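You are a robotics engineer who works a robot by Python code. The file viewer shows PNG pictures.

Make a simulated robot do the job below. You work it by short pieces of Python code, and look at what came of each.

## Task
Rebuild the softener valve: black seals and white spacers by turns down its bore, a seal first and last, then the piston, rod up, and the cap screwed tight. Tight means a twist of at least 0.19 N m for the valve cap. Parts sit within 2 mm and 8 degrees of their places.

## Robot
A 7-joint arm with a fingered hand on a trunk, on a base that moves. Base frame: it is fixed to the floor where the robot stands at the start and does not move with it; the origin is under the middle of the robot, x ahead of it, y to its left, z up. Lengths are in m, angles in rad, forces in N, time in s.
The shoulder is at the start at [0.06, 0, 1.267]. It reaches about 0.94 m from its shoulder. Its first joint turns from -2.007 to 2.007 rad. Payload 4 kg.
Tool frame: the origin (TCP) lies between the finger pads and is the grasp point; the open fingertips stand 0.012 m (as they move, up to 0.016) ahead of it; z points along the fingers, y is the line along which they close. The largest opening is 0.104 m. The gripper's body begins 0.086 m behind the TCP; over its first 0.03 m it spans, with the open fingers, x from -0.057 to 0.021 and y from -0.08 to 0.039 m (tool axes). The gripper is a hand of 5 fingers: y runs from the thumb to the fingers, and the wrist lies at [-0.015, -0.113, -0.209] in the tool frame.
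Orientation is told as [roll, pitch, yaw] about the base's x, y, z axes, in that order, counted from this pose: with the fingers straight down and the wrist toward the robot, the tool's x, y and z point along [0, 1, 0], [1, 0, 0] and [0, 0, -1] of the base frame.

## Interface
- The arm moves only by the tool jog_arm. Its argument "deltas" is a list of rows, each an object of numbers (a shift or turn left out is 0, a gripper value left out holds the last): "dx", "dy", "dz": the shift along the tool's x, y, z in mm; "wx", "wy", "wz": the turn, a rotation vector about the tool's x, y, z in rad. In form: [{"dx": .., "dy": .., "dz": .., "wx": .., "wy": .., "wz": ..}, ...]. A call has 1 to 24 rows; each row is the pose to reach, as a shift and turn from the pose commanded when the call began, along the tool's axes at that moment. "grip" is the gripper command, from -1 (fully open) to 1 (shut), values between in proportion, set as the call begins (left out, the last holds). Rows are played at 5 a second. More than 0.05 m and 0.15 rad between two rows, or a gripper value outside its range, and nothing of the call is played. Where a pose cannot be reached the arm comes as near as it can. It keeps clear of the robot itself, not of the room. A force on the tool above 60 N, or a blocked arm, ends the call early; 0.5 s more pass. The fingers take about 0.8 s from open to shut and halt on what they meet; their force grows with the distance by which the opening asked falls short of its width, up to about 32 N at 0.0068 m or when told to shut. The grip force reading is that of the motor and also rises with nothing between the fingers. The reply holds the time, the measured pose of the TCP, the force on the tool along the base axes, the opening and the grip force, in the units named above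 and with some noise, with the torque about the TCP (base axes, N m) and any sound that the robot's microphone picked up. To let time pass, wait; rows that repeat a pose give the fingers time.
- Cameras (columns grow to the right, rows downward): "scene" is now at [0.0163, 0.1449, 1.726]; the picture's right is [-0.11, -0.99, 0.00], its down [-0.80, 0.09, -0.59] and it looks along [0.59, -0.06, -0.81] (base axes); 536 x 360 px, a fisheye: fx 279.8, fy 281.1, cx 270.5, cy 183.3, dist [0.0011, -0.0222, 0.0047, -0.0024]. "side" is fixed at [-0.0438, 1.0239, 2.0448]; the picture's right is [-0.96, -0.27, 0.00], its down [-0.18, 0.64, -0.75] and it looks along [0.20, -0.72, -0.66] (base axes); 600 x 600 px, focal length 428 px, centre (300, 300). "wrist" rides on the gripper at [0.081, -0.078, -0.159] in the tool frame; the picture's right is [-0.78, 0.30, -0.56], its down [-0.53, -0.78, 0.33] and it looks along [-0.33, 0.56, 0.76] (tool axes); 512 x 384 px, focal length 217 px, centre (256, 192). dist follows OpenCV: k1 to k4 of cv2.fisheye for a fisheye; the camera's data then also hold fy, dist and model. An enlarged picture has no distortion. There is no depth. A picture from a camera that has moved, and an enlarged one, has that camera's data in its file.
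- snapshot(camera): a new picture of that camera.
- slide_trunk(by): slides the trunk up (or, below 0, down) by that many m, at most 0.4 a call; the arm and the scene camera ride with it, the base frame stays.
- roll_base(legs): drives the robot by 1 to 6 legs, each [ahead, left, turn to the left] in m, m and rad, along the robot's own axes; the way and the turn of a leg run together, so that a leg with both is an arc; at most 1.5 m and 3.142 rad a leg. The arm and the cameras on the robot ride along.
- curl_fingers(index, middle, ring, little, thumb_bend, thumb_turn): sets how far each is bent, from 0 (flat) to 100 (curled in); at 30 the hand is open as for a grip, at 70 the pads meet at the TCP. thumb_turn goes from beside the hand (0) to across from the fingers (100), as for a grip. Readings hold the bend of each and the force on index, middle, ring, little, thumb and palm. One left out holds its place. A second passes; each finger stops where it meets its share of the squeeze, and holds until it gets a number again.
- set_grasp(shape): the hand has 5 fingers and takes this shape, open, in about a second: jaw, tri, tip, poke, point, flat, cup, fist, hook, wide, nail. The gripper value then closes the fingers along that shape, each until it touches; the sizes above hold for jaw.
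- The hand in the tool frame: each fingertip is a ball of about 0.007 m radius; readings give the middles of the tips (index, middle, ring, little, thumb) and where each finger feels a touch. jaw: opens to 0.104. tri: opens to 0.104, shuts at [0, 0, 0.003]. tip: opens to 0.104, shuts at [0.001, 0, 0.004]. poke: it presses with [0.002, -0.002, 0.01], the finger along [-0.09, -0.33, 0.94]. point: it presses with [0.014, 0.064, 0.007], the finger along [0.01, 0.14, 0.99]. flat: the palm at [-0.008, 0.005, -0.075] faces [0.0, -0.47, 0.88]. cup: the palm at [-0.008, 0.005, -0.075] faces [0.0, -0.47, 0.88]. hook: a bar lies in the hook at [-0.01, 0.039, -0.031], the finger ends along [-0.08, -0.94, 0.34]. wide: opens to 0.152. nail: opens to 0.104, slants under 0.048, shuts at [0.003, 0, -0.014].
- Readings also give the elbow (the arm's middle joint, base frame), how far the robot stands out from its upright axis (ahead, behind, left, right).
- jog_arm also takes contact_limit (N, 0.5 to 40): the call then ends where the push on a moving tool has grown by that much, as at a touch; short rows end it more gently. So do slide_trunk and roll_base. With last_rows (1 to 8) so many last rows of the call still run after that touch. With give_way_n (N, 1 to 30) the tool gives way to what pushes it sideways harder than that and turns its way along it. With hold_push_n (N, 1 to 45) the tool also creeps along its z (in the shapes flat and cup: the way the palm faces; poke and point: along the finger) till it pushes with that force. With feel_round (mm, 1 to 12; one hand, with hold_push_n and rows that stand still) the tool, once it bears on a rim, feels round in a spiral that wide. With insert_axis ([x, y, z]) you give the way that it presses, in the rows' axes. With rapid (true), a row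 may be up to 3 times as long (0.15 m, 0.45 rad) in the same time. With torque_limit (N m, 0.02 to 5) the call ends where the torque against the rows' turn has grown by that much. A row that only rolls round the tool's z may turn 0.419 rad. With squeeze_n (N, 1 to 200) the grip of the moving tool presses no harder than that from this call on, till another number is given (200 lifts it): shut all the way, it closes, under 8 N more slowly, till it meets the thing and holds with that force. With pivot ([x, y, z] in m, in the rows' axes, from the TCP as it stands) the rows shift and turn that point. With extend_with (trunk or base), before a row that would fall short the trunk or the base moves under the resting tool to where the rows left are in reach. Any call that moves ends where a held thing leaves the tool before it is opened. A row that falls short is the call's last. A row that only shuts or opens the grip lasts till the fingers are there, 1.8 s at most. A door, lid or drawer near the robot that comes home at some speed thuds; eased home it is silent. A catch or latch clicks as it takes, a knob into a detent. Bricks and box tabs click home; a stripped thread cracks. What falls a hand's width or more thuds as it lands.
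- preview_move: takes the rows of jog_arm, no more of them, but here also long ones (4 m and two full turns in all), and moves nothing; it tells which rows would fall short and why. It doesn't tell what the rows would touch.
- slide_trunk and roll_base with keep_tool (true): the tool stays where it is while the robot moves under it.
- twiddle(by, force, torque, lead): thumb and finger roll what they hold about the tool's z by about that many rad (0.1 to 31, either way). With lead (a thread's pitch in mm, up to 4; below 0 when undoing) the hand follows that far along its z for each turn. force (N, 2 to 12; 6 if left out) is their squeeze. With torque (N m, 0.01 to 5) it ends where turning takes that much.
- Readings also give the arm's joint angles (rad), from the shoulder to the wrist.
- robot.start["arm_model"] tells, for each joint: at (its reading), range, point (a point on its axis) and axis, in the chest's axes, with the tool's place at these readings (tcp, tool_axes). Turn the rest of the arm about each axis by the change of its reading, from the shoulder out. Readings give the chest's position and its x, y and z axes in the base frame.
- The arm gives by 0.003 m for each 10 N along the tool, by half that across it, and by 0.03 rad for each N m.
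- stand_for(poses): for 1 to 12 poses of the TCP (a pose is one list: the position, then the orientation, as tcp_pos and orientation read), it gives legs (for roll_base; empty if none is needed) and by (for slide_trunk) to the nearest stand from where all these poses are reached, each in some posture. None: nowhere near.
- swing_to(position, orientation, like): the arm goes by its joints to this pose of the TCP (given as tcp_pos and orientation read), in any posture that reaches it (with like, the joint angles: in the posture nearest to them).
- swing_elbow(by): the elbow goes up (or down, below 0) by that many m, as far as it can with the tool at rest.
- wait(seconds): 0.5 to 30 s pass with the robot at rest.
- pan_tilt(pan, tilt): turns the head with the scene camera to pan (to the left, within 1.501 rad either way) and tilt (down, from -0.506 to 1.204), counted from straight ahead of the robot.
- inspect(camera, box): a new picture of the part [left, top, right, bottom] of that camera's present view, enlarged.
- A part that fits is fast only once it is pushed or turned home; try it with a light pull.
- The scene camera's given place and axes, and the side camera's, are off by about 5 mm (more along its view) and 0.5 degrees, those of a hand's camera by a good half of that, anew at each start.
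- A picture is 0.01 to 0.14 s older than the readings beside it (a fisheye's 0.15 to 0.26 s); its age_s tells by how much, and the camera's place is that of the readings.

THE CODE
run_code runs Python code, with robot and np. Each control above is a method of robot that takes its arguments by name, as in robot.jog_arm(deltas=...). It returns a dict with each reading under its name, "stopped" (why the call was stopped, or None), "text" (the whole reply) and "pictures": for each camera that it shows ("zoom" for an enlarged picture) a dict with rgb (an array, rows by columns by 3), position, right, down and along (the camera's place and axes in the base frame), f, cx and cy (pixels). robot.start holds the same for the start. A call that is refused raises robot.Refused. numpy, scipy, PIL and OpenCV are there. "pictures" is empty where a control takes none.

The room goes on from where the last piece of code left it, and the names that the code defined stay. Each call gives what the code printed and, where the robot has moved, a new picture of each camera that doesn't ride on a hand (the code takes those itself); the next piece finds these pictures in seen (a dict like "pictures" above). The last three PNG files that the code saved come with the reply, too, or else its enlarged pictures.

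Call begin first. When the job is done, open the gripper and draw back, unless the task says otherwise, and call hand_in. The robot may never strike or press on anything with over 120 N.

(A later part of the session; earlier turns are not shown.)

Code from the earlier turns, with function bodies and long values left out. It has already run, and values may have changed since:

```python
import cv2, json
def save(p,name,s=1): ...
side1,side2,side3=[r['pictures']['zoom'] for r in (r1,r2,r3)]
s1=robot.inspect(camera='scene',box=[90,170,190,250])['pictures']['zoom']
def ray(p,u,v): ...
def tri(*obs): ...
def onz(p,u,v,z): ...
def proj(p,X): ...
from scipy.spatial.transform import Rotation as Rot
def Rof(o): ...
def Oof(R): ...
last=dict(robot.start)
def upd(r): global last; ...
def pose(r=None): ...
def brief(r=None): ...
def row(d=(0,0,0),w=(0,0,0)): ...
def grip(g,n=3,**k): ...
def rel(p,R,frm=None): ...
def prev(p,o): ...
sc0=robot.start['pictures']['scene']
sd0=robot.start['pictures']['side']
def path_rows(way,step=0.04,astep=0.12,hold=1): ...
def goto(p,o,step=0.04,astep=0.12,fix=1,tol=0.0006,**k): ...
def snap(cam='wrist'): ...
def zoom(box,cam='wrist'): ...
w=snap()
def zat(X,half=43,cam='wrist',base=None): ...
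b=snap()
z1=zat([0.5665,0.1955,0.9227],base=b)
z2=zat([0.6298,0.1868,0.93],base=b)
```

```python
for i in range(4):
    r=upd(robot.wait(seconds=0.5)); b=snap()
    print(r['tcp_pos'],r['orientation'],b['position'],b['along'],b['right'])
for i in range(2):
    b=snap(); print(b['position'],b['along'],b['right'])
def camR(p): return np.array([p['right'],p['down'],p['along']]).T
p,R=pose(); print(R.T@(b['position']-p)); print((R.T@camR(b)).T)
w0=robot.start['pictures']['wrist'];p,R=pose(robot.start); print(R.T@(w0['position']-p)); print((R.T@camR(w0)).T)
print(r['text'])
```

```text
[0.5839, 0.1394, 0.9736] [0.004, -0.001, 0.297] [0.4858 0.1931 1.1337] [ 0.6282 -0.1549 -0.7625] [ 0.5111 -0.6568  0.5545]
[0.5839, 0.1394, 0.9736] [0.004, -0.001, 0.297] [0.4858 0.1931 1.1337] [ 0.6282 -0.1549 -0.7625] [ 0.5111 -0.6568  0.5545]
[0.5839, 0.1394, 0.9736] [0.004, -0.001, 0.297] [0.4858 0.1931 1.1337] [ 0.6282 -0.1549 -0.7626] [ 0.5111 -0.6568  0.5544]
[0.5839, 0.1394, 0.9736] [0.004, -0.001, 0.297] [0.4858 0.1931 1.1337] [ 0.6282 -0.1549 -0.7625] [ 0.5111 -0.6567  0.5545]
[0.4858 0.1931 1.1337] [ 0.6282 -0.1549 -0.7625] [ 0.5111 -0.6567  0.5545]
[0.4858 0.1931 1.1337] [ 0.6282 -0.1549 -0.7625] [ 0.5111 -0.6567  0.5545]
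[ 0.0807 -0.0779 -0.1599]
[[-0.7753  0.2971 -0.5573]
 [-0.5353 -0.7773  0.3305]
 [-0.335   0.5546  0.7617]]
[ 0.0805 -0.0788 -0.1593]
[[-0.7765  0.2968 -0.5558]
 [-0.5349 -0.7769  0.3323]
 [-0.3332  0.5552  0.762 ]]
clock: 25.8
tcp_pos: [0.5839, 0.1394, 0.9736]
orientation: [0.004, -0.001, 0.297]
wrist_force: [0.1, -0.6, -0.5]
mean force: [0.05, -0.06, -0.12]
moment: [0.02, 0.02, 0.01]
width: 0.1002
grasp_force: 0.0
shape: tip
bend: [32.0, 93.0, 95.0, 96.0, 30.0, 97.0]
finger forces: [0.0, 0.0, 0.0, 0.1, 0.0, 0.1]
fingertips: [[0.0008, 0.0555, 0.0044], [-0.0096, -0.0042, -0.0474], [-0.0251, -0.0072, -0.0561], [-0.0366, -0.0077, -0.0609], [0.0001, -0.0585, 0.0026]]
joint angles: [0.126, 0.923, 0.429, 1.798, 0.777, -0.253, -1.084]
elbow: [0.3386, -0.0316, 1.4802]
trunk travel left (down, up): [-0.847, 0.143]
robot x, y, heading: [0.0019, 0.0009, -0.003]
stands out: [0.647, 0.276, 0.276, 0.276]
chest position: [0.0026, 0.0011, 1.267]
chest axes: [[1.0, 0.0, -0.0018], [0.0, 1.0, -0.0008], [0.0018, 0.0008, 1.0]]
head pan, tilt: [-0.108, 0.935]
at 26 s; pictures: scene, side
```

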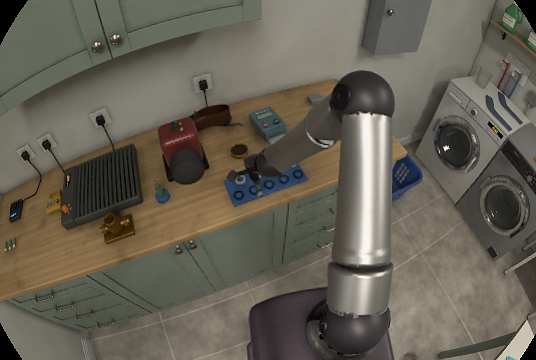

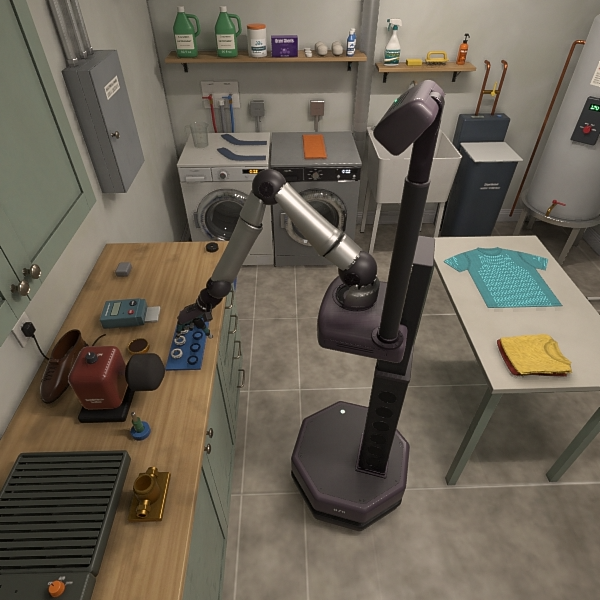

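```python
SEAL=np.array([[0.5665,0.1955,0.923],[0.5828,0.1409,0.923],[0.6002,0.0854,0.923],[0.6177,0.0305,0.923],[0.6343,-0.0243,0.923]])
CAL=[]
poses=[([0.60,0.085,0.965],[0,0,0.3]),([0.60,0.06,1.02],[0,0,-0.4]),([0.61,0.03,0.965],[0,0,-0.5]),([0.63,-0.02,0.97],[0,0,0.1]),([0.62,0.04,0.965],[0,0,0.8]),([0.64,0.08,0.97],[0,0,1.3]),([0.60,0.14,0.97],[0,0,1.0]),([0.55,0.10,1.03],[0,0,0.6]),([0.60,0.08,0.98],[0.0,-0.3,0.3]),([0.58,0.10,0.98],[0.25,0.2,0.3])]
for p,o in poses:
    r=goto(p,o); r=upd(robot.wait(seconds=0.5)); brief()
    if r['stopped']: break
    b=snap(); b['tcp']=pose(); zs={}
    for i,X in enumerate(SEAL):
        u,v=proj(b,X)
        if 25<u<487 and 25<v<360: zs[i]=zat(X,half=32,base=b)
    CAL.append((b,zs))
tiles=[]
for b,zs in CAL:
    tiles.append(np.hstack([cv2.resize(zs[i]['rgb'],(192,144),interpolation=cv2.INTER_AREA) if i in zs else np.zeros((144,192,3),np.uint8) for i in range(5)]))
save(np.vstack(tiles),'t.png')
```

```text
t 27.6 p [0.6021 0.0832 0.9648] o [-0.006  0.008  0.297] F [0.1, 0.3, 0.0] M [0.01, 0.02, 0.01] w 0.1002 g 0.1 ff [0.0, 0.0, 0.0, 0.1, 0.0, 0.1]  
t 31.5 p [0.599  0.0588 1.0193] o [-0.005 -0.003 -0.4  ] F [-0.1, 0.2, 0.7] M [0.02, -0.02, -0.02] w 0.1002 g 0.0 ff [0.0, 0.1, 0.0, 0.0, 0.1, 0.0]  
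t 33.7 p [0.6121 0.0309 0.964 ] o [ 0.002  0.001 -0.499] F [-0.3, 0.0, 0.4] M [-0.01, 0.05, -0.01] w 0.1002 g 0.0 ff [0.0, 0.1, 0.0, 0.0, 0.1, 0.1]  
t 37.1 p [ 0.6288 -0.0189  0.9713] o [0.    0.001 0.096] F [0.1, -0.4, -0.5] M [0.03, 0.0, 0.01] w 0.1002 g 0.1 ff [0.1, 0.0, 0.0, 0.0, 0.0, 0.0]  
t 40.3 p [0.621  0.0412 0.9644] o [-0.004 -0.001  0.8  ] F [0.3, 0.6, -0.9] M [-0.04, -0.02, 0.0] w 0.1002 g 0.1 ff [0.0, 0.0, 0.1, 0.0, 0.1, 0.0]  
t 42.8 p [0.6403 0.0789 0.9689] o [-0.003 -0.001  1.305] F [0.4, -0.1, -1.1] M [-0.01, -0.02, -0.03] w 0.1002 g 0.0 ff [0.0, 0.0, 0.1, 0.0, 0.0, 0.1]  
t 45.1 p [0.5992 0.1415 0.9695] o [-0.004 -0.004  1.001] F [0.7, 0.0, 0.0] M [0.02, 0.0, -0.03] w 0.1002 g 0.0 ff [0.1, 0.1, 0.1, 0.1, 0.0, 0.0]  
t 47.9 p [0.5477 0.0999 1.031 ] o [0.001 0.006 0.602] F [0.3, -0.2, -0.6] M [0.03, -0.03, 0.0] w 0.1002 g 0.0 ff [0.0, 0.1, 0.0, 0.0, 0.1, 0.1]  
t 50.4 p [0.5978 0.0809 0.9787] o [-0.008 -0.299  0.302] F [0.0, -0.1, 0.2] M [0.03, 0.01, 0.02] w 0.1002 g 0.1 ff [0.0, 0.0, 0.1, 0.0, 0.0, 0.0]  
t 53.4 p [0.5808 0.1001 0.9793] o [0.243 0.201 0.299] F [0.3, 0.8, -0.2] M [0.02, 0.0, -0.01] w 0.1002 g 0.1 ff [0.0, 0.0, 0.0, 0.1, 0.0, 0.1]
at 53 s; pictures: scene, side, t.png
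```

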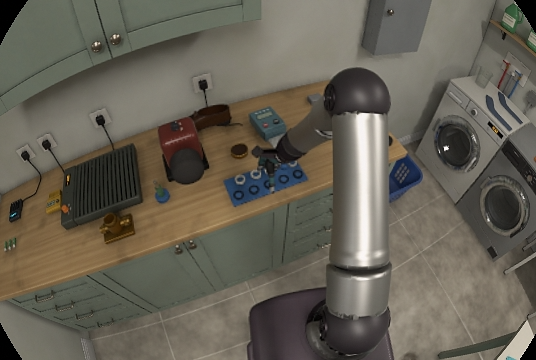

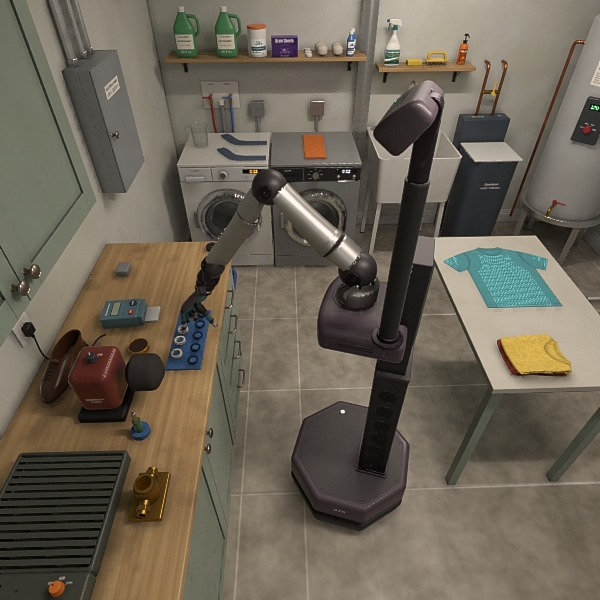

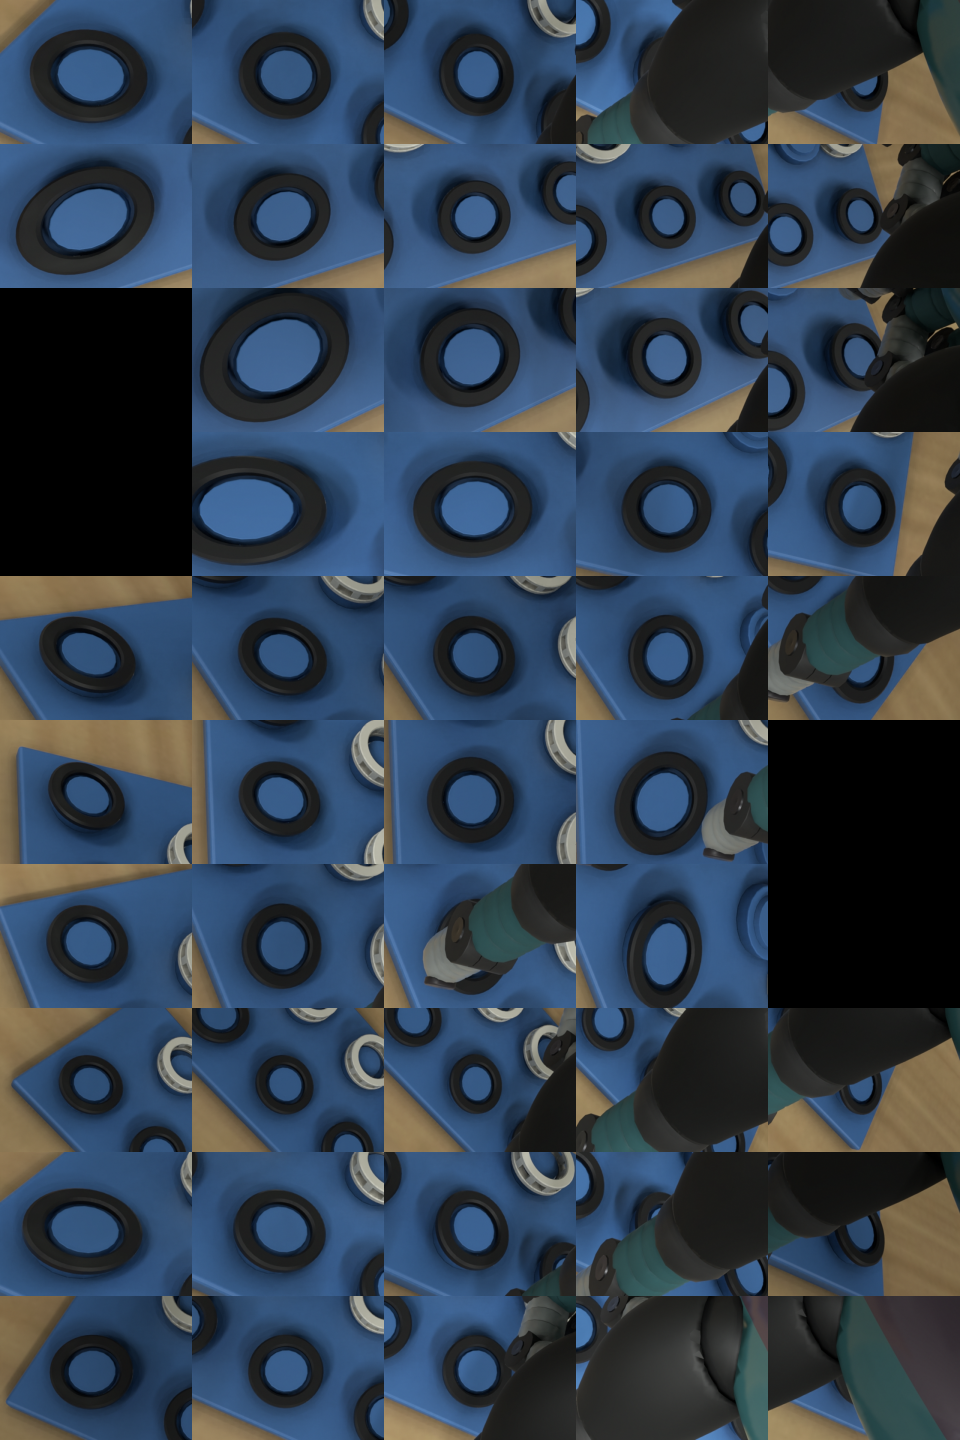

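```python
from scipy.optimize import least_squares
from scipy import ndimage as ndi
bad={(0,3),(0,4),(2,4),(3,1),(4,4),(6,2),(7,3),(7,4),(8,3),(8,4),(9,3),(9,4)}
OBS=[]
for k,(b,zs) in enumerate(CAL):
    for i,z in zs.items():
        if (k,i) in bad: continue
        B=ndi.gaussian_filter(z['rgb'][...,2].astype(float),1)
        u,v=proj(z,SEAL[i]).astype(int)
        val=np.median(B[v-5:v+5,u-5:u+5])
        lab,n=ndi.label(B>val*0.78)
        m=(lab==lab[v,u]).astype(np.uint8)
        m=cv2.morphologyEx(m,cv2.MORPH_OPEN,np.ones((13,13),np.uint8))
        lab,n=ndi.label(m); m=(lab==lab[v,u]).astype(np.uint8)
        c=max(cv2.findContours(m,cv2.RETR_EXTERNAL,cv2.CHAIN_APPROX_NONE)[0],key=len)[:,0].astype(float)+0.5
        c=c[np.linspace(0,len(c)-1,40).astype(int)]
        OBS.append((k,i,z,c))
def rays(Rc,z,c):
    return (Rc@np.stack([(c[:,0]-z['cx'])/z['f'],(c[:,1]-z['cy'])/z['f'],np.ones(len(c))])).T
Tnom=np.mean([b['tcp'][1].T@(b['position']-b['tcp'][0]) for b,_ in CAL],0)
Rnom=Rot.from_matrix([b['tcp'][1].T@camR(b) for b,_ in CAL]).mean().as_matrix()
print(Tnom,np.std([b['tcp'][1].T@(b['position']-b['tcp'][0]) for b,_ in CAL],0))
def resid(x,src):
    out=[]
    dR=Rot.from_rotvec(x[3:6]).as_matrix()
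    for k,i,z,c in OBS:
        b=CAL[k][0]
        if src=='cam': Rc=camR(b); o=b['position']
        else: Rc=b['tcp'][1]@Rnom; o=b['tcp'][0]+b['tcp'][1]@Tnom
        o=o+Rc@x[:3]; Rc=Rc@dR
        d=rays(Rc,z,c); P=o+d*((x[6]-o[2])/d[:,2])[:,None]
        out.append((np.linalg.norm(P[:,:2]-x[8+2*i:10+2*i],axis=1)-x[7])*1000)
    return np.concatenate(out)
x0=np.r_[np.zeros(6),0.923,0.0105,SEAL[:,:2].ravel()]
for src in ['cam','tcp']:
    s=least_squares(resid,x0,args=(src,),loss='soft_l1',f_scale=0.2,x_scale=0.001)
    print(src,np.sqrt(np.mean(s.fun**2)),np.median(np.abs(s.fun)),s.x)
    J=s.jac; print(' sd',np.sqrt(np.diag(np.linalg.inv(J.T@J)))*np.sqrt(np.mean(s.fun**2))*np.sqrt(20)*1000)
    if src=='cam': XC=s.x; print([(k,i,round(float(np.sqrt(np.mean(s.fun[40*j:40*j+40]**2))),2)) for j,(k,i,_,_) in enumerate(OBS)])
```

```text
[ 0.0805 -0.0784 -0.1595] [0.0005 0.0008 0.0012]
cam 0.4988061409703459 0.2787148325965787 [ 0.0027  0.      0.0024  0.0027  0.0007  0.0002  0.9212  0.0102  0.5675  0.1939  0.5848  0.1387  0.6019  0.0836  0.6192  0.028   0.6363 -0.0271]
 sd [1.306  1.4243 0.9304 4.5566 5.1274 3.4052 1.1997 0.1144 0.5735 0.7536 0.509  0.5035 0.4898 0.435  0.5547 0.4611 0.6711 0.6693]
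[(0, 0, 0.73), (0, 1, 0.81), (0, 2, 1.0), (1, 0, 0.4), (1, 1, 0.33), (1, 2, 0.19), (1, 3, 0.2), (1, 4, 0.28), (2, 1, 0.79), (2, 2, 0.83), (2, 3, 0.89), (3, 2, 0.41), (3, 3, 0.24), (3, 4, 0.15), (4, 0, 0.19), (4, 1, 0.34), (4, 2, 0.47), (4, 3, 0.3), (5, 0, 1.05), (5, 1, 0.71), (5, 2, 0.4), (5, 3, 0.53), (6, 0, 0.33), (6, 1, 0.39), (6, 3, 0.12), (7, 0, 0.24), (7, 1, 0.14), (7, 2, 0.21), (8, 0, 0.49), (8, 1, 0.45), (8, 2, 0.33), (9, 0, 0.1), (9, 1, 0.11), (9, 2, 0.12)]
tcp 0.5358815340090051 0.2638041763273792 [ 0.      0.002   0.0058  0.004   0.0024  0.0087  0.9154  0.0103  0.5687  0.1953  0.5857  0.1394  0.6026  0.0839  0.6197  0.0282  0.637  -0.0276]
 sd [1.9629 1.6334 2.2348 4.2243 4.9559 4.1401 2.9682 0.1167 0.7127 0.7557 0.4624 0.5072 0.3914 0.422  0.553  0.4309 0.9207 0.7291]
at 53 s; pictures: none, as the robot has not moved
```

```python
r=goto([0.47,0.12,1.12],[0,0,0.3],fix=0)
r=goto([0.40,0.45,1.12],[0,0,0.6],fix=0)
BORE=np.array([0.4717,0.6453,0.982])
r=goto([0.4717,0.6453,1.03],[0,0,0.8]); brief()
upd(robot.wait(seconds=0.5))
b=snap(); save(b,'w.png',2)
VV=[]
z=zat(BORE,half=40,base=b); VV.append(z); save(z,'z1.png',2)
print(last['text'])
```

```text
t 61.3 p [0.4722 0.6441 1.0313] o [ 0.    -0.002  0.801] F [0.2, 0.1, -0.9] M [0.04, 0.0, 0.0] w 0.1002 g 0.1 ff [0.0, 0.0, 0.1, 0.0, 0.0, 0.0]  
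clock: 61.8
tcp_pos: [0.4721, 0.644, 1.0313]
orientation: [0.0, -0.002, 0.801]
wrist_force: [-0.2, 0.1, 0.1]
mean force: [-0.1, -0.11, -0.08]
moment: [0.01, 0.0, -0.03]
width: 0.1002
grasp_force: 0.2
shape: tip
bend: [32.0, 93.0, 95.0, 96.0, 30.0, 97.0]
finger forces: [0.1, 0.0, 0.0, 0.0, 0.0, 0.0]
fingertips: [[0.0008, 0.0555, 0.0044], [-0.0096, -0.0042, -0.0474], [-0.0251, -0.0072, -0.0561], [-0.0366, -0.0077, -0.0609], [0.0001, -0.0585, 0.0026]]
joint angles: [-1.262, 1.306, -0.705, 0.784, 0.777, 0.581, -0.079]
elbow: [0.1649, 0.3236, 1.3586]
trunk travel left (down, up): [-0.847, 0.143]
robot x, y, heading: [0.0019, 0.0009, -0.003]
stands out: [0.533, 0.276, 0.694, 0.276]
chest position: [0.0018, 0.0021, 1.2674]
chest axes: [[1.0, 0.0, -0.0011], [0.0, 1.0, -0.0029], [0.0011, 0.0029, 1.0]]
head pan, tilt: [-0.108, 0.935]
at 62 s; pictures: scene, side, w.png, z1.png
```

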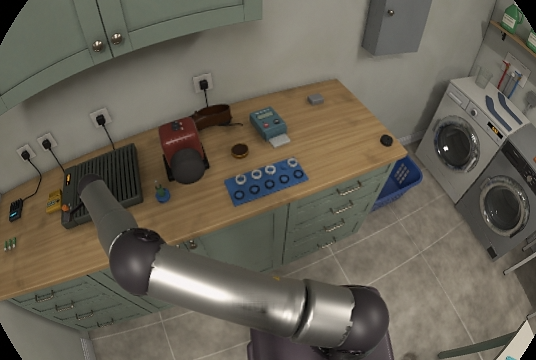

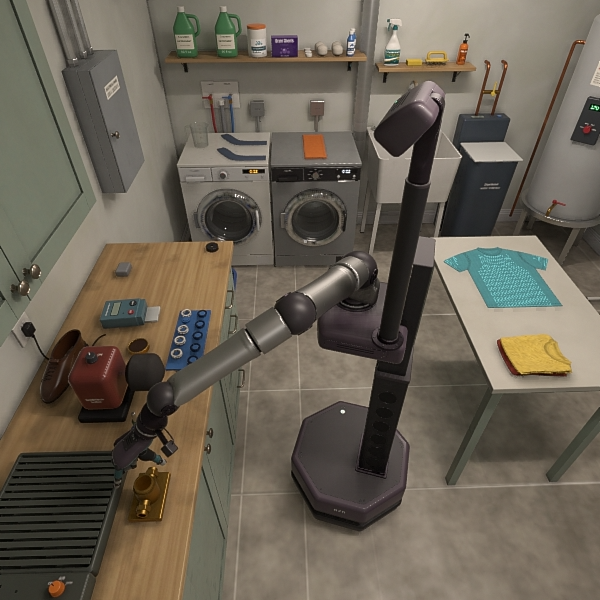

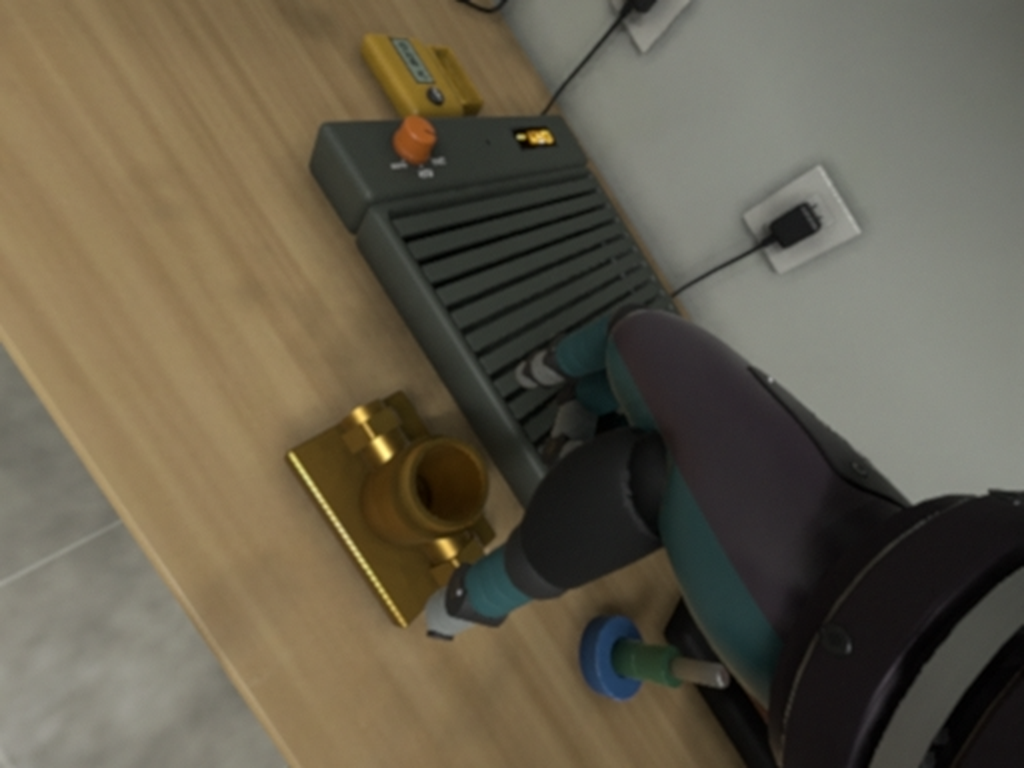

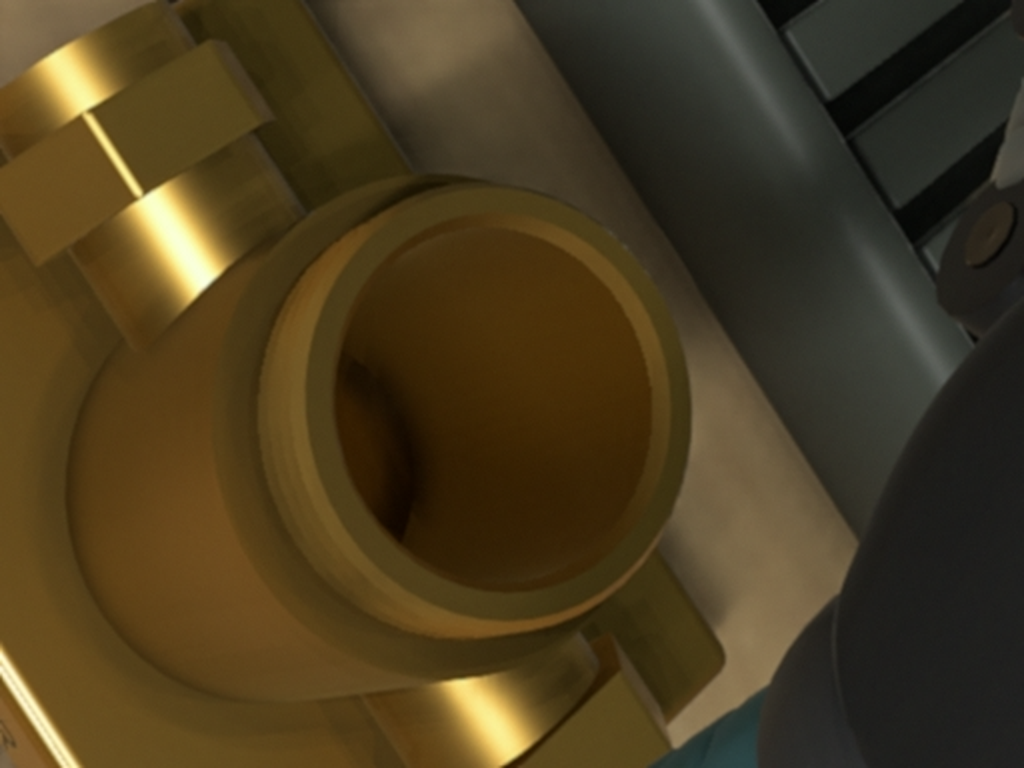

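```python
r=goto([0.42,0.55,1.12],[0,0,0.6],fix=0); brief()
for uv in [(492,392),(436,240)]:
    print('table',onz(sd0,*uv,0.75),onz(sd0,*uv,0.85))
print('table leg',onz(sd0,451,483,0))
for uv in [(232,470),(228,599),(243,400)]:
    print('cabinet foot',onz(sd0,*uv,0))
print('knob',tri((side1,535,150),(s1,533,398)),tri((side1,527,225),(s1,479,428)))
```

```text
t 63.1 p [0.42   0.5522 1.1191] o [ 0.005 -0.001  0.6  ] F [-0.1, 0.2, 0.5] M [0.03, -0.02, 0.01] w 0.1002 g 0.0 ff [0.0, 0.0, 0.1, 0.0, 0.0, 0.0]  
table [-0.47   -0.0827  0.75  ] [-0.4371  0.0028  0.85  ]
table [-0.2349 -1.0567  0.75  ] [-0.2201 -0.896   0.85  ]
table leg [-0.4937 -0.1047  0.    ]
cabinet foot [0.5578 0.1174 0.    ]
cabinet foot [0.3671 0.6263 0.    ]
cabinet foot [ 0.6557 -0.2871  0.    ]
knob (array([0.4296, 0.3853, 0.8275]), [0.0031, 0.0031]) (array([0.4147, 0.4326, 0.8145]), [0.0016, 0.0016])
at 63 s; pictures: scene, side
```

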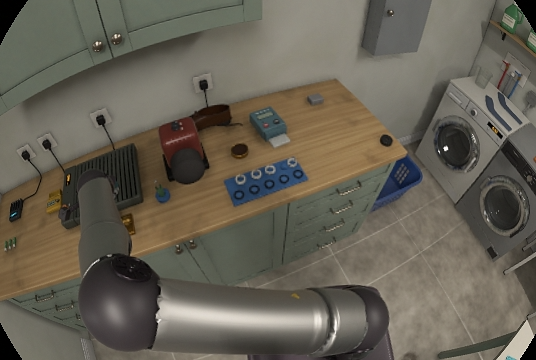

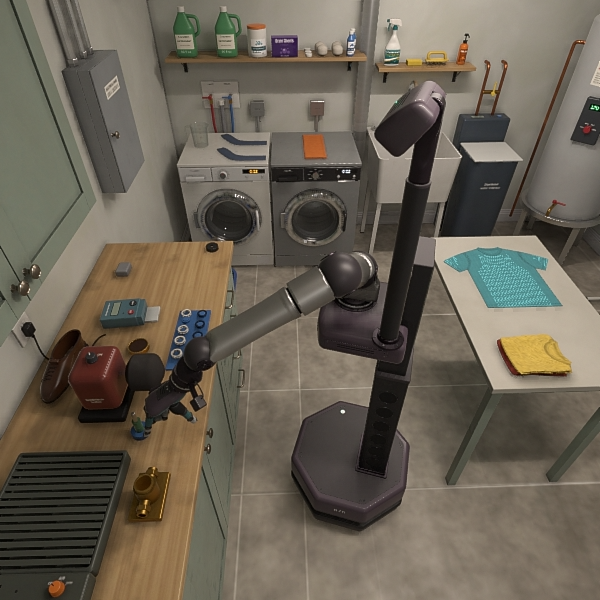

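```python
r=upd(robot.roll_base(legs=[[-0.015,0.22,0.0],[0,0,0.3]],keep_tool=True)); print(r['text'])
r=upd(robot.pan_tilt(pan=0.2,tilt=1.0))
for name,p in [('valve',[0.472,0.645,0.985]),('seal1',[0.5665,0.1955,0.92]),('seal5',[0.636,-0.027,0.92]),('sp4',[0.6925,-0.011,0.92])]:
    for yaw in [-0.5,0,0.3,0.8,1.3]:
        print(name,yaw,prev(p,[0,0,yaw])[:60])
```

```text
clock: 70.8
tcp_pos: [0.4233, 0.5493, 1.1184]
orientation: [0.002, -0.002, 0.598]
wrist_force: [-0.4, -0.1, -0.4]
moment: [0.01, 0.0, -0.03]
width: 0.1002
grasp_force: 0.0
shape: tip
bend: [32.0, 93.0, 95.0, 96.0, 30.0, 97.0]
finger forces: [0.1, 0.0, 0.1, 0.0, 0.0, 0.0]
fingertips: [[0.0008, 0.0555, 0.0044], [-0.0096, -0.0042, -0.0474], [-0.0251, -0.0072, -0.0561], [-0.0366, -0.0077, -0.0609], [0.0001, -0.0585, 0.0026]]
joint angles: [-0.738, 0.445, -0.422, 1.988, 0.897, 0.145, -0.744]
elbow: [0.1179, 0.3654, 1.5814]
trunk travel left (down, up): [-0.847, 0.143]
robot x, y, heading: [-0.013, 0.2204, 0.294]
stands out: [0.577, 0.276, 0.276, 0.276]
chest position: [-0.0145, 0.2187, 1.2677]
chest axes: [[0.9568, 0.2908, -0.0011], [-0.2908, 0.9568, -0.0012], [0.0007, 0.0015, 1.0]]
head pan, tilt: [-0.108, 0.935]
valve -0.5 every row is in reach
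fingertips at the last pose, as now be
valve 0 every row is in reach
fingertips at the last pose, as now be
valve 0.3 every row is in reach
fingertips at the last pose, as now be
valve 0.8 every row is in reach
fingertips at the last pose, as now be
valve 1.3 every row is in reach
fingertips at the last pose, as now be
seal1 -0.5 every row is in reach
fingertips at the last pose, as now be
seal1 0 every row is in reach
fingertips at the last pose, as now be
seal1 0.3 every row is in reach
fingertips at the last pose, as now be
seal1 0.8 every row is in reach
fingertips at the last pose, as now be
seal1 1.3 every row is in reach
fingertips at the last pose, as now be
seal5 -0.5 every row is in reach
fingertips at the last pose, as now be
seal5 0 every row is in reach
fingertips at the last pose, as now be
seal5 0.3 every row is in reach
fingertips at the last pose, as now be
seal5 0.8 every row is in reach
fingertips at the last pose, as now be
seal5 1.3 every row is in reach
fingertips at the last pose, as now be
sp4 -0.5 every row is in reach
fingertips at the last pose, as now be
sp4 0 every row is in reach
fingertips at the last pose, as now be
sp4 0.3 every row is in reach
fingertips at the last pose, as now be
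sp4 0.8 every row is in reach
fingertips at the last pose, as now be
sp4 1.3 would fall short: row 1 (row 1: joint 4 at its end (1 is at
at 72 s; pictures: scene, side
```

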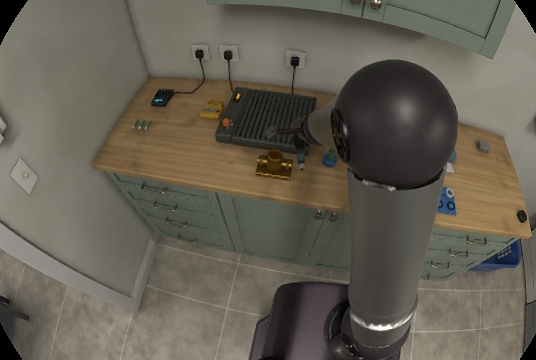

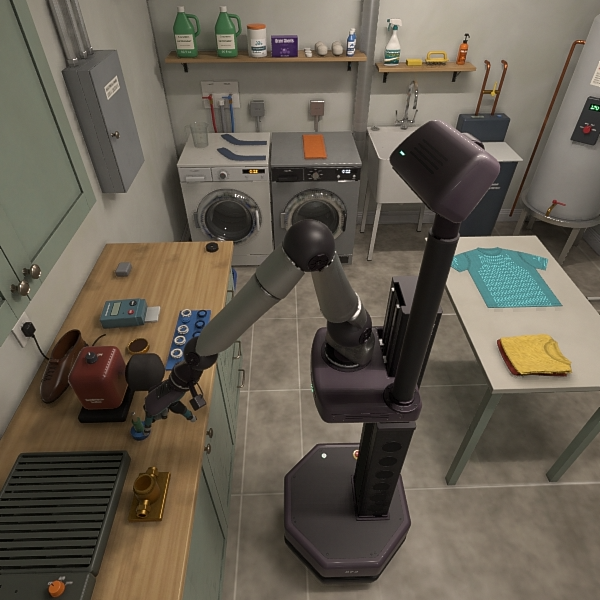

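```python
VV=[]
def camover(X,yaw,h):
    R=Rof([0,0,yaw]); off=R@Tnom
    return [X[0]-off[0],X[1]-off[1],h]
for p,o in [([0.4717,0.6453,1.03],[0,0,0.3]),([0.45,0.60,1.03],[0,0,-0.2]),(camover(BORE,0.1,1.06),[0,0,0.1]),([0.50,0.67,1.04],[0,0,1.0]),([0.46,0.66,1.03],[0,0,1.4]),([0.42,0.60,1.02],[0,0,0.6])]:
    goto(p,o,fix=0); upd(robot.wait(seconds=0.5)); brief()
    z=zat(BORE,half=36); VV.append(z)
save(np.vstack([np.hstack([z['rgb'] for z in VV[i:i+2]]) for i in (0,2,4)]),'t.png')
```

```text
t 74.0 p [0.4696 0.6451 1.0292] o [0.002 0.003 0.301] F [0.0, 0.3, 0.2] M [0.01, -0.02, 0.01] w 0.1002 g 0.1 ff [0.1, 0.0, 0.0, 0.0, 0.1, 0.0]  
t 76.7 p [0.4521 0.6012 1.0309] o [-0.003 -0.002 -0.199] F [0.3, -0.2, 0.0] M [0.0, -0.01, 0.01] w 0.1002 g 0.1 ff [0.0, 0.1, 0.1, 0.0, 0.1, 0.1]  
t 78.7 p [0.5556 0.5716 1.0595] o [ 0.    -0.004  0.096] F [-0.4, -0.1, -0.5] M [0.0, -0.01, 0.0] w 0.1002 g 0.1 ff [0.0, 0.0, 0.0, 0.0, 0.0, 0.0]  
t 81.3 p [0.5027 0.6725 1.0416] o [ 0.004 -0.004  1.002] F [-0.2, 0.0, 0.2] M [0.0, 0.05, 0.0] w 0.1002 g 0.0 ff [0.0, 0.0, 0.0, 0.0, 0.0, 0.1]  
t 83.4 p [0.4579 0.6597 1.0303] o [-0.002  0.001  1.4  ] F [0.1, 0.1, -0.1] M [-0.02, -0.04, -0.01] w 0.1002 g 0.1 ff [0.0, 0.1, 0.0, 0.0, 0.0, 0.1]  
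t 85.8 p [0.4201 0.5978 1.02  ] o [0.003 0.005 0.606] F [0.0, 0.4, -0.1] M [0.02, 0.0, 0.0] w 0.1002 g 0.0 ff [0.1, 0.1, 0.0, 0.0, 0.0, 0.1]
at 86 s; pictures: scene, side, t.png
```

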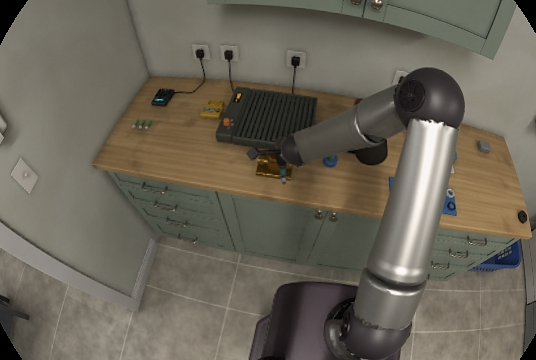

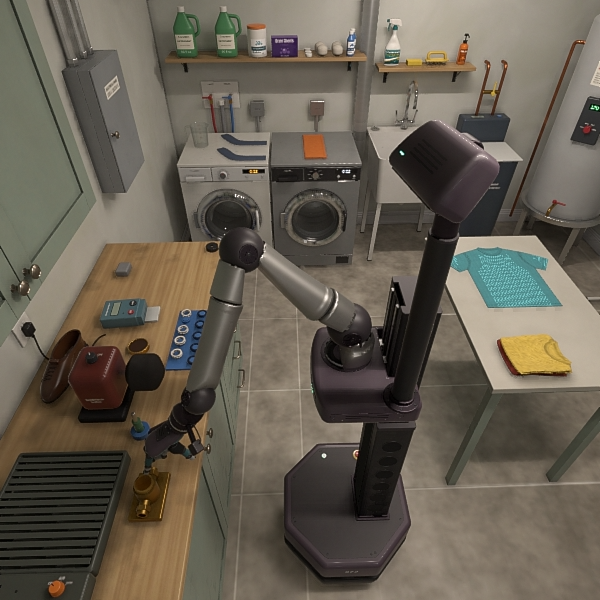

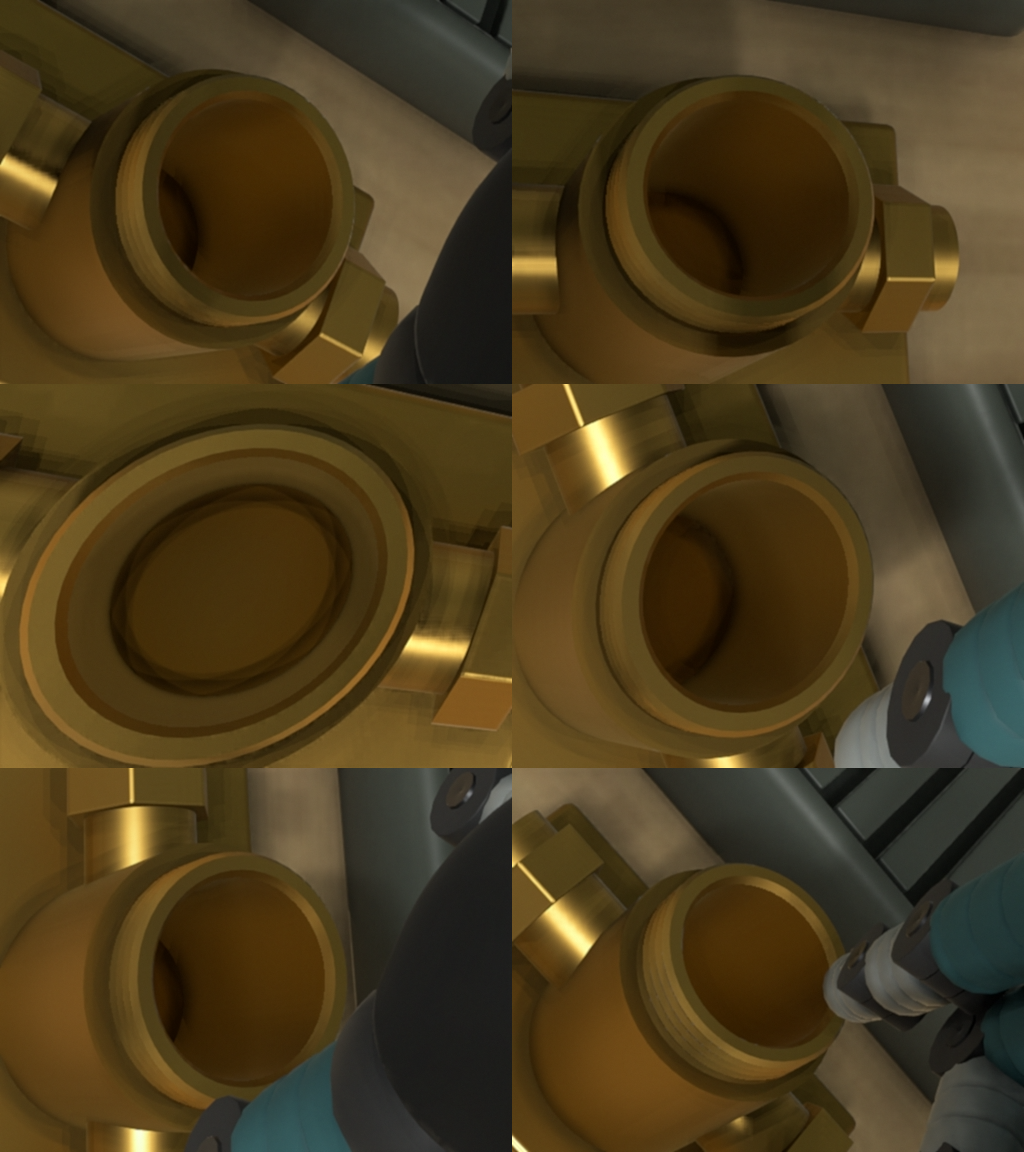

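```python
def cal(p,x=None):
    x=XC if x is None else x
    q=dict(p)
    if p.get('cam','wrist')!='wrist': return q
    Rc=camR(p); q['position']=p['position']+Rc@x[:3]; Rc=Rc@Rot.from_rotvec(x[3:6]).as_matrix()
    q['right'],q['down'],q['along']=Rc.T
    return q
def rect(p,C,half=0.032,n=400,circles=(),gain=1.5,gamma=1.0):
    s=(np.arange(n)+0.5)/n*2*half-half
    # image up = +x, image right = -y
    X=np.stack([C[0]-s[:,None]+0*s[None,:],C[1]-s[None,:]+0*s[:,None],np.full((n,n),C[2])],-1)
    uv=(proj(p,X)-0.5).astype(np.float32)
    im=cv2.remap(p['rgb'],uv[...,0],uv[...,1],cv2.INTER_CUBIC)
    im=np.clip(255*(im/255.)**gamma*gain,0,255).astype(np.uint8)
    for r in circles:
        for a in np.arange(0,360,6):
            x=n/2+r/half*n/2*np.cos(np.radians(a)); y=n/2+r/half*n/2*np.sin(np.radians(a))
            cv2.circle(im,(int(x*16-8),int(y*16-8)),12,(0,255,255),-1,cv2.LINE_AA,4)
    cv2.drawMarker(im,(n//2,n//2),(255,0,0),cv2.MARKER_CROSS,10)
    return im
def grid(ims,c):
    ims=list(ims)
    while len(ims)%c: ims.append(np.zeros_like(ims[0]))
    return np.vstack([np.hstack(ims[i:i+c]) for i in range(0,len(ims),c)])
save(grid([rect(cal(z),BORE,circles=[0.02]) for z in VV],3),'t.png')
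```

```text
at 86 s; pictures: t.png
```

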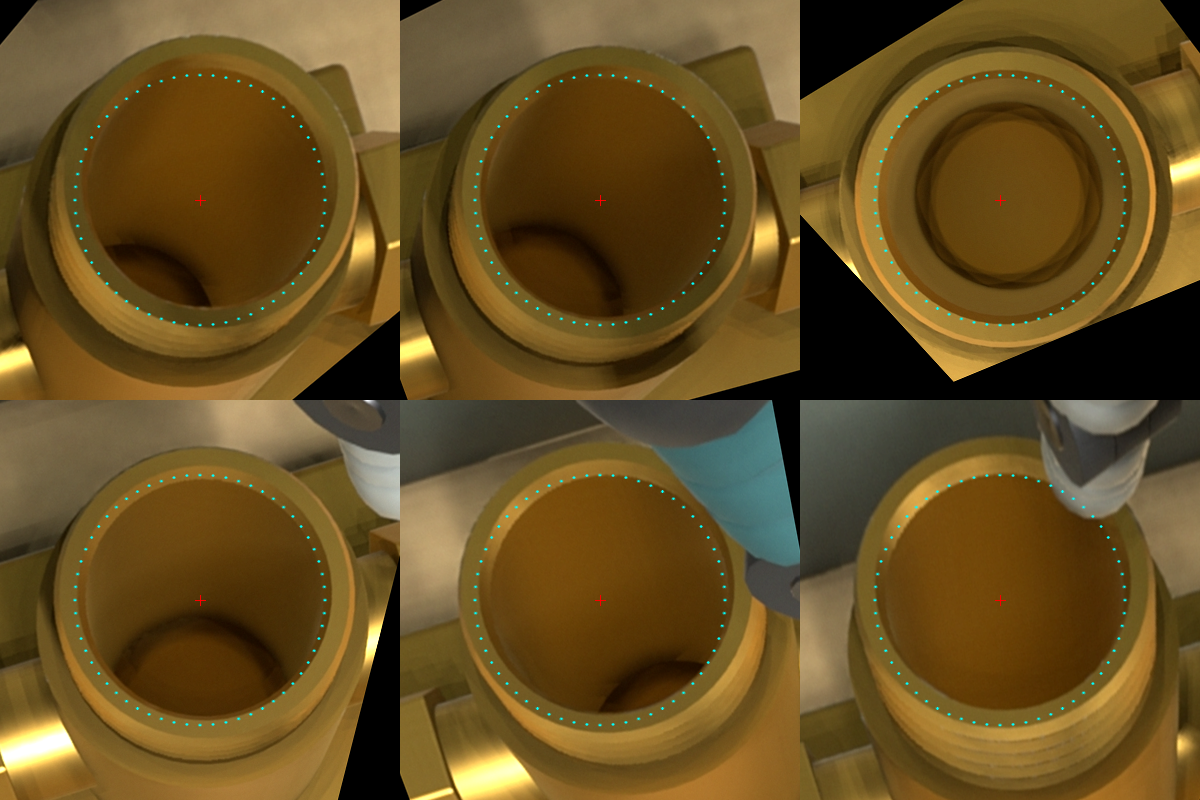

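```python
def sample(p,img,X):
    uv=proj(p,X)-0.5
    return ndi.map_coordinates(img,[uv[...,1],uv[...,0]],order=1,mode='nearest')
def circ_edges(p,img,C,r,sign,win=0.003,na=90,angles=None):
    a=np.linspace(0,2*np.pi,na,endpoint=False) if angles is None else angles
    rs=np.arange(r-win,r+win,0.00005)
    X=np.stack([C[0]+np.cos(a)[:,None]*rs,C[1]+np.sin(a)[:,None]*rs,np.full((len(a),len(rs)),C[2])],-1)
    S=sample(p,img,X); G=ndi.gaussian_filter1d(S,3,axis=1,order=1)*sign
    j=G.argmax(1); ok=(j>2)&(j<len(rs)-3)
    P=X[np.arange(len(a)),j]; g=G[np.arange(len(a)),j]
    return P[ok],g[ok]
def fitcirc(P,r=None,fs=0.0002):
    x0=np.r_[P[:,:2].mean(0),0.02]
    best=None; rng=np.random.default_rng(0)
    for it in range(300):
        Q=P[rng.choice(len(P),3,replace=False),:2]
        A=2*(Q[1:]-Q[0]); 
        if abs(np.linalg.det(A))<1e-7: continue
        c=np.linalg.solve(A,(Q[1:]**2).sum(1)-(Q[0]**2).sum()); rr=np.linalg.norm(Q[0]-c)
        if r and abs(rr-r)>0.0015: continue
        n=(np.abs(np.linalg.norm(P[:,:2]-c,axis=1)-rr)<fs).sum()
        if best is None or n>best[0]: best=(n,c,rr)
    n,c,rr=best; inl=np.abs(np.linalg.norm(P[:,:2]-c,axis=1)-rr)<fs*1.5
    s=least_squares(lambda x:(np.linalg.norm(P[inl,:2]-x[:2],axis=1)-x[2])*1000,np.r_[c,rr],x_scale=0.001)
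    return s.x,inl
def hue(p):
    a=ndi.gaussian_filter(p['rgb'].astype(float),(1,1,0)); return a[...,1]/(a[...,0]+1)
def rimfit(z,C=None):
    C=BORE if C is None else C
    P,g=circ_edges(z,hue(z),C,0.0202,1,win=0.0027,na=180)
    x,inl=fitcirc(P,0.0202); return x,P[inl]
BORE=np.array([0.4725,0.6445,0.984])
RO=[]
for z in VV:
    q=cal(z); x,P=rimfit(q); print(x,len(P),q['position']); RO.append((z,proj(q,P)))
print(tri(*[(cal(z),*proj(cal(z),[*rimfit(cal(z))[0][:2],BORE[2]])) for z in VV]))
```

```text
[0.4738 0.6442 0.0203] 126 [0.3746 0.6977 1.1889]
[0.4721 0.6445 0.0202] 149 [0.3913 0.6924 1.1895]
[0.4722 0.6444 0.0201] 180 [0.4724 0.6413 1.2176]
[0.4722 0.6446 0.0202] 159 [0.3948 0.6483 1.1997]
[0.473  0.6439 0.0202] 132 [0.3674 0.5956 1.1893]
[0.473  0.6446 0.0202] 115 [0.314  0.6182 1.1791]
(array([0.4724, 0.6444, 0.9847]), [0.001, 0.0006, 0.0002, 0.0005, 0.0007, 0.0001])
at 86 s; pictures: none, as the robot has not moved
```

```python
BORE=np.array([0.4724,0.6444,0.9847])
SEAL=np.c_[XC[8:].reshape(5,2),np.full(5,XC[6])]
SPC=np.array([[0.6298,0.1868,0.93],[0.6473,0.1289,0.9294],[0.6609,0.0768,0.9311],[0.6925,-0.0109,0.9265]])+[0.0015,-0.002,-0.002]
goto([0.42,0.55,1.08],[0,0,0.3],fix=0)
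goto([0.45,0.30,1.08],[0,0,0.3],fix=0)
goto([0.47,0.17,1.03],[0,0,0.3],fix=0)
MV=[]
for p,o in [([0.50,0.17,0.98],[0,-0.55,0.3])]:
    print(prev(p,o)[:80])
    goto(p,o,fix=0); upd(robot.wait(seconds=0.5)); brief()
    b=snap(); save(b,'w.png',2)
    za=zat(SEAL[0],half=32,base=b); zb=zat(SPC[0],half=32,base=b); MV.append((za,zb))
    save(za,'z1.png',2); save(zb,'z2.png',2)
print(za['position'])
```

```text
every row is in reach
fingertips at the last pose, as now bent (base frame): [[0
t 93.8 p [0.5023 0.1712 0.9785] o [-0.005 -0.55   0.308] F [0.3, 0.7, 0.9] M [0.01, 0.01, -0.02] w 0.1002 g 0.1 ff [0.1, 0.1, 0.0, 0.0, 0.0, 0.0]  
[0.335  0.2012 1.0722]
at 94 s; pictures: scene, side, w.png, z1.png, z2.png
```

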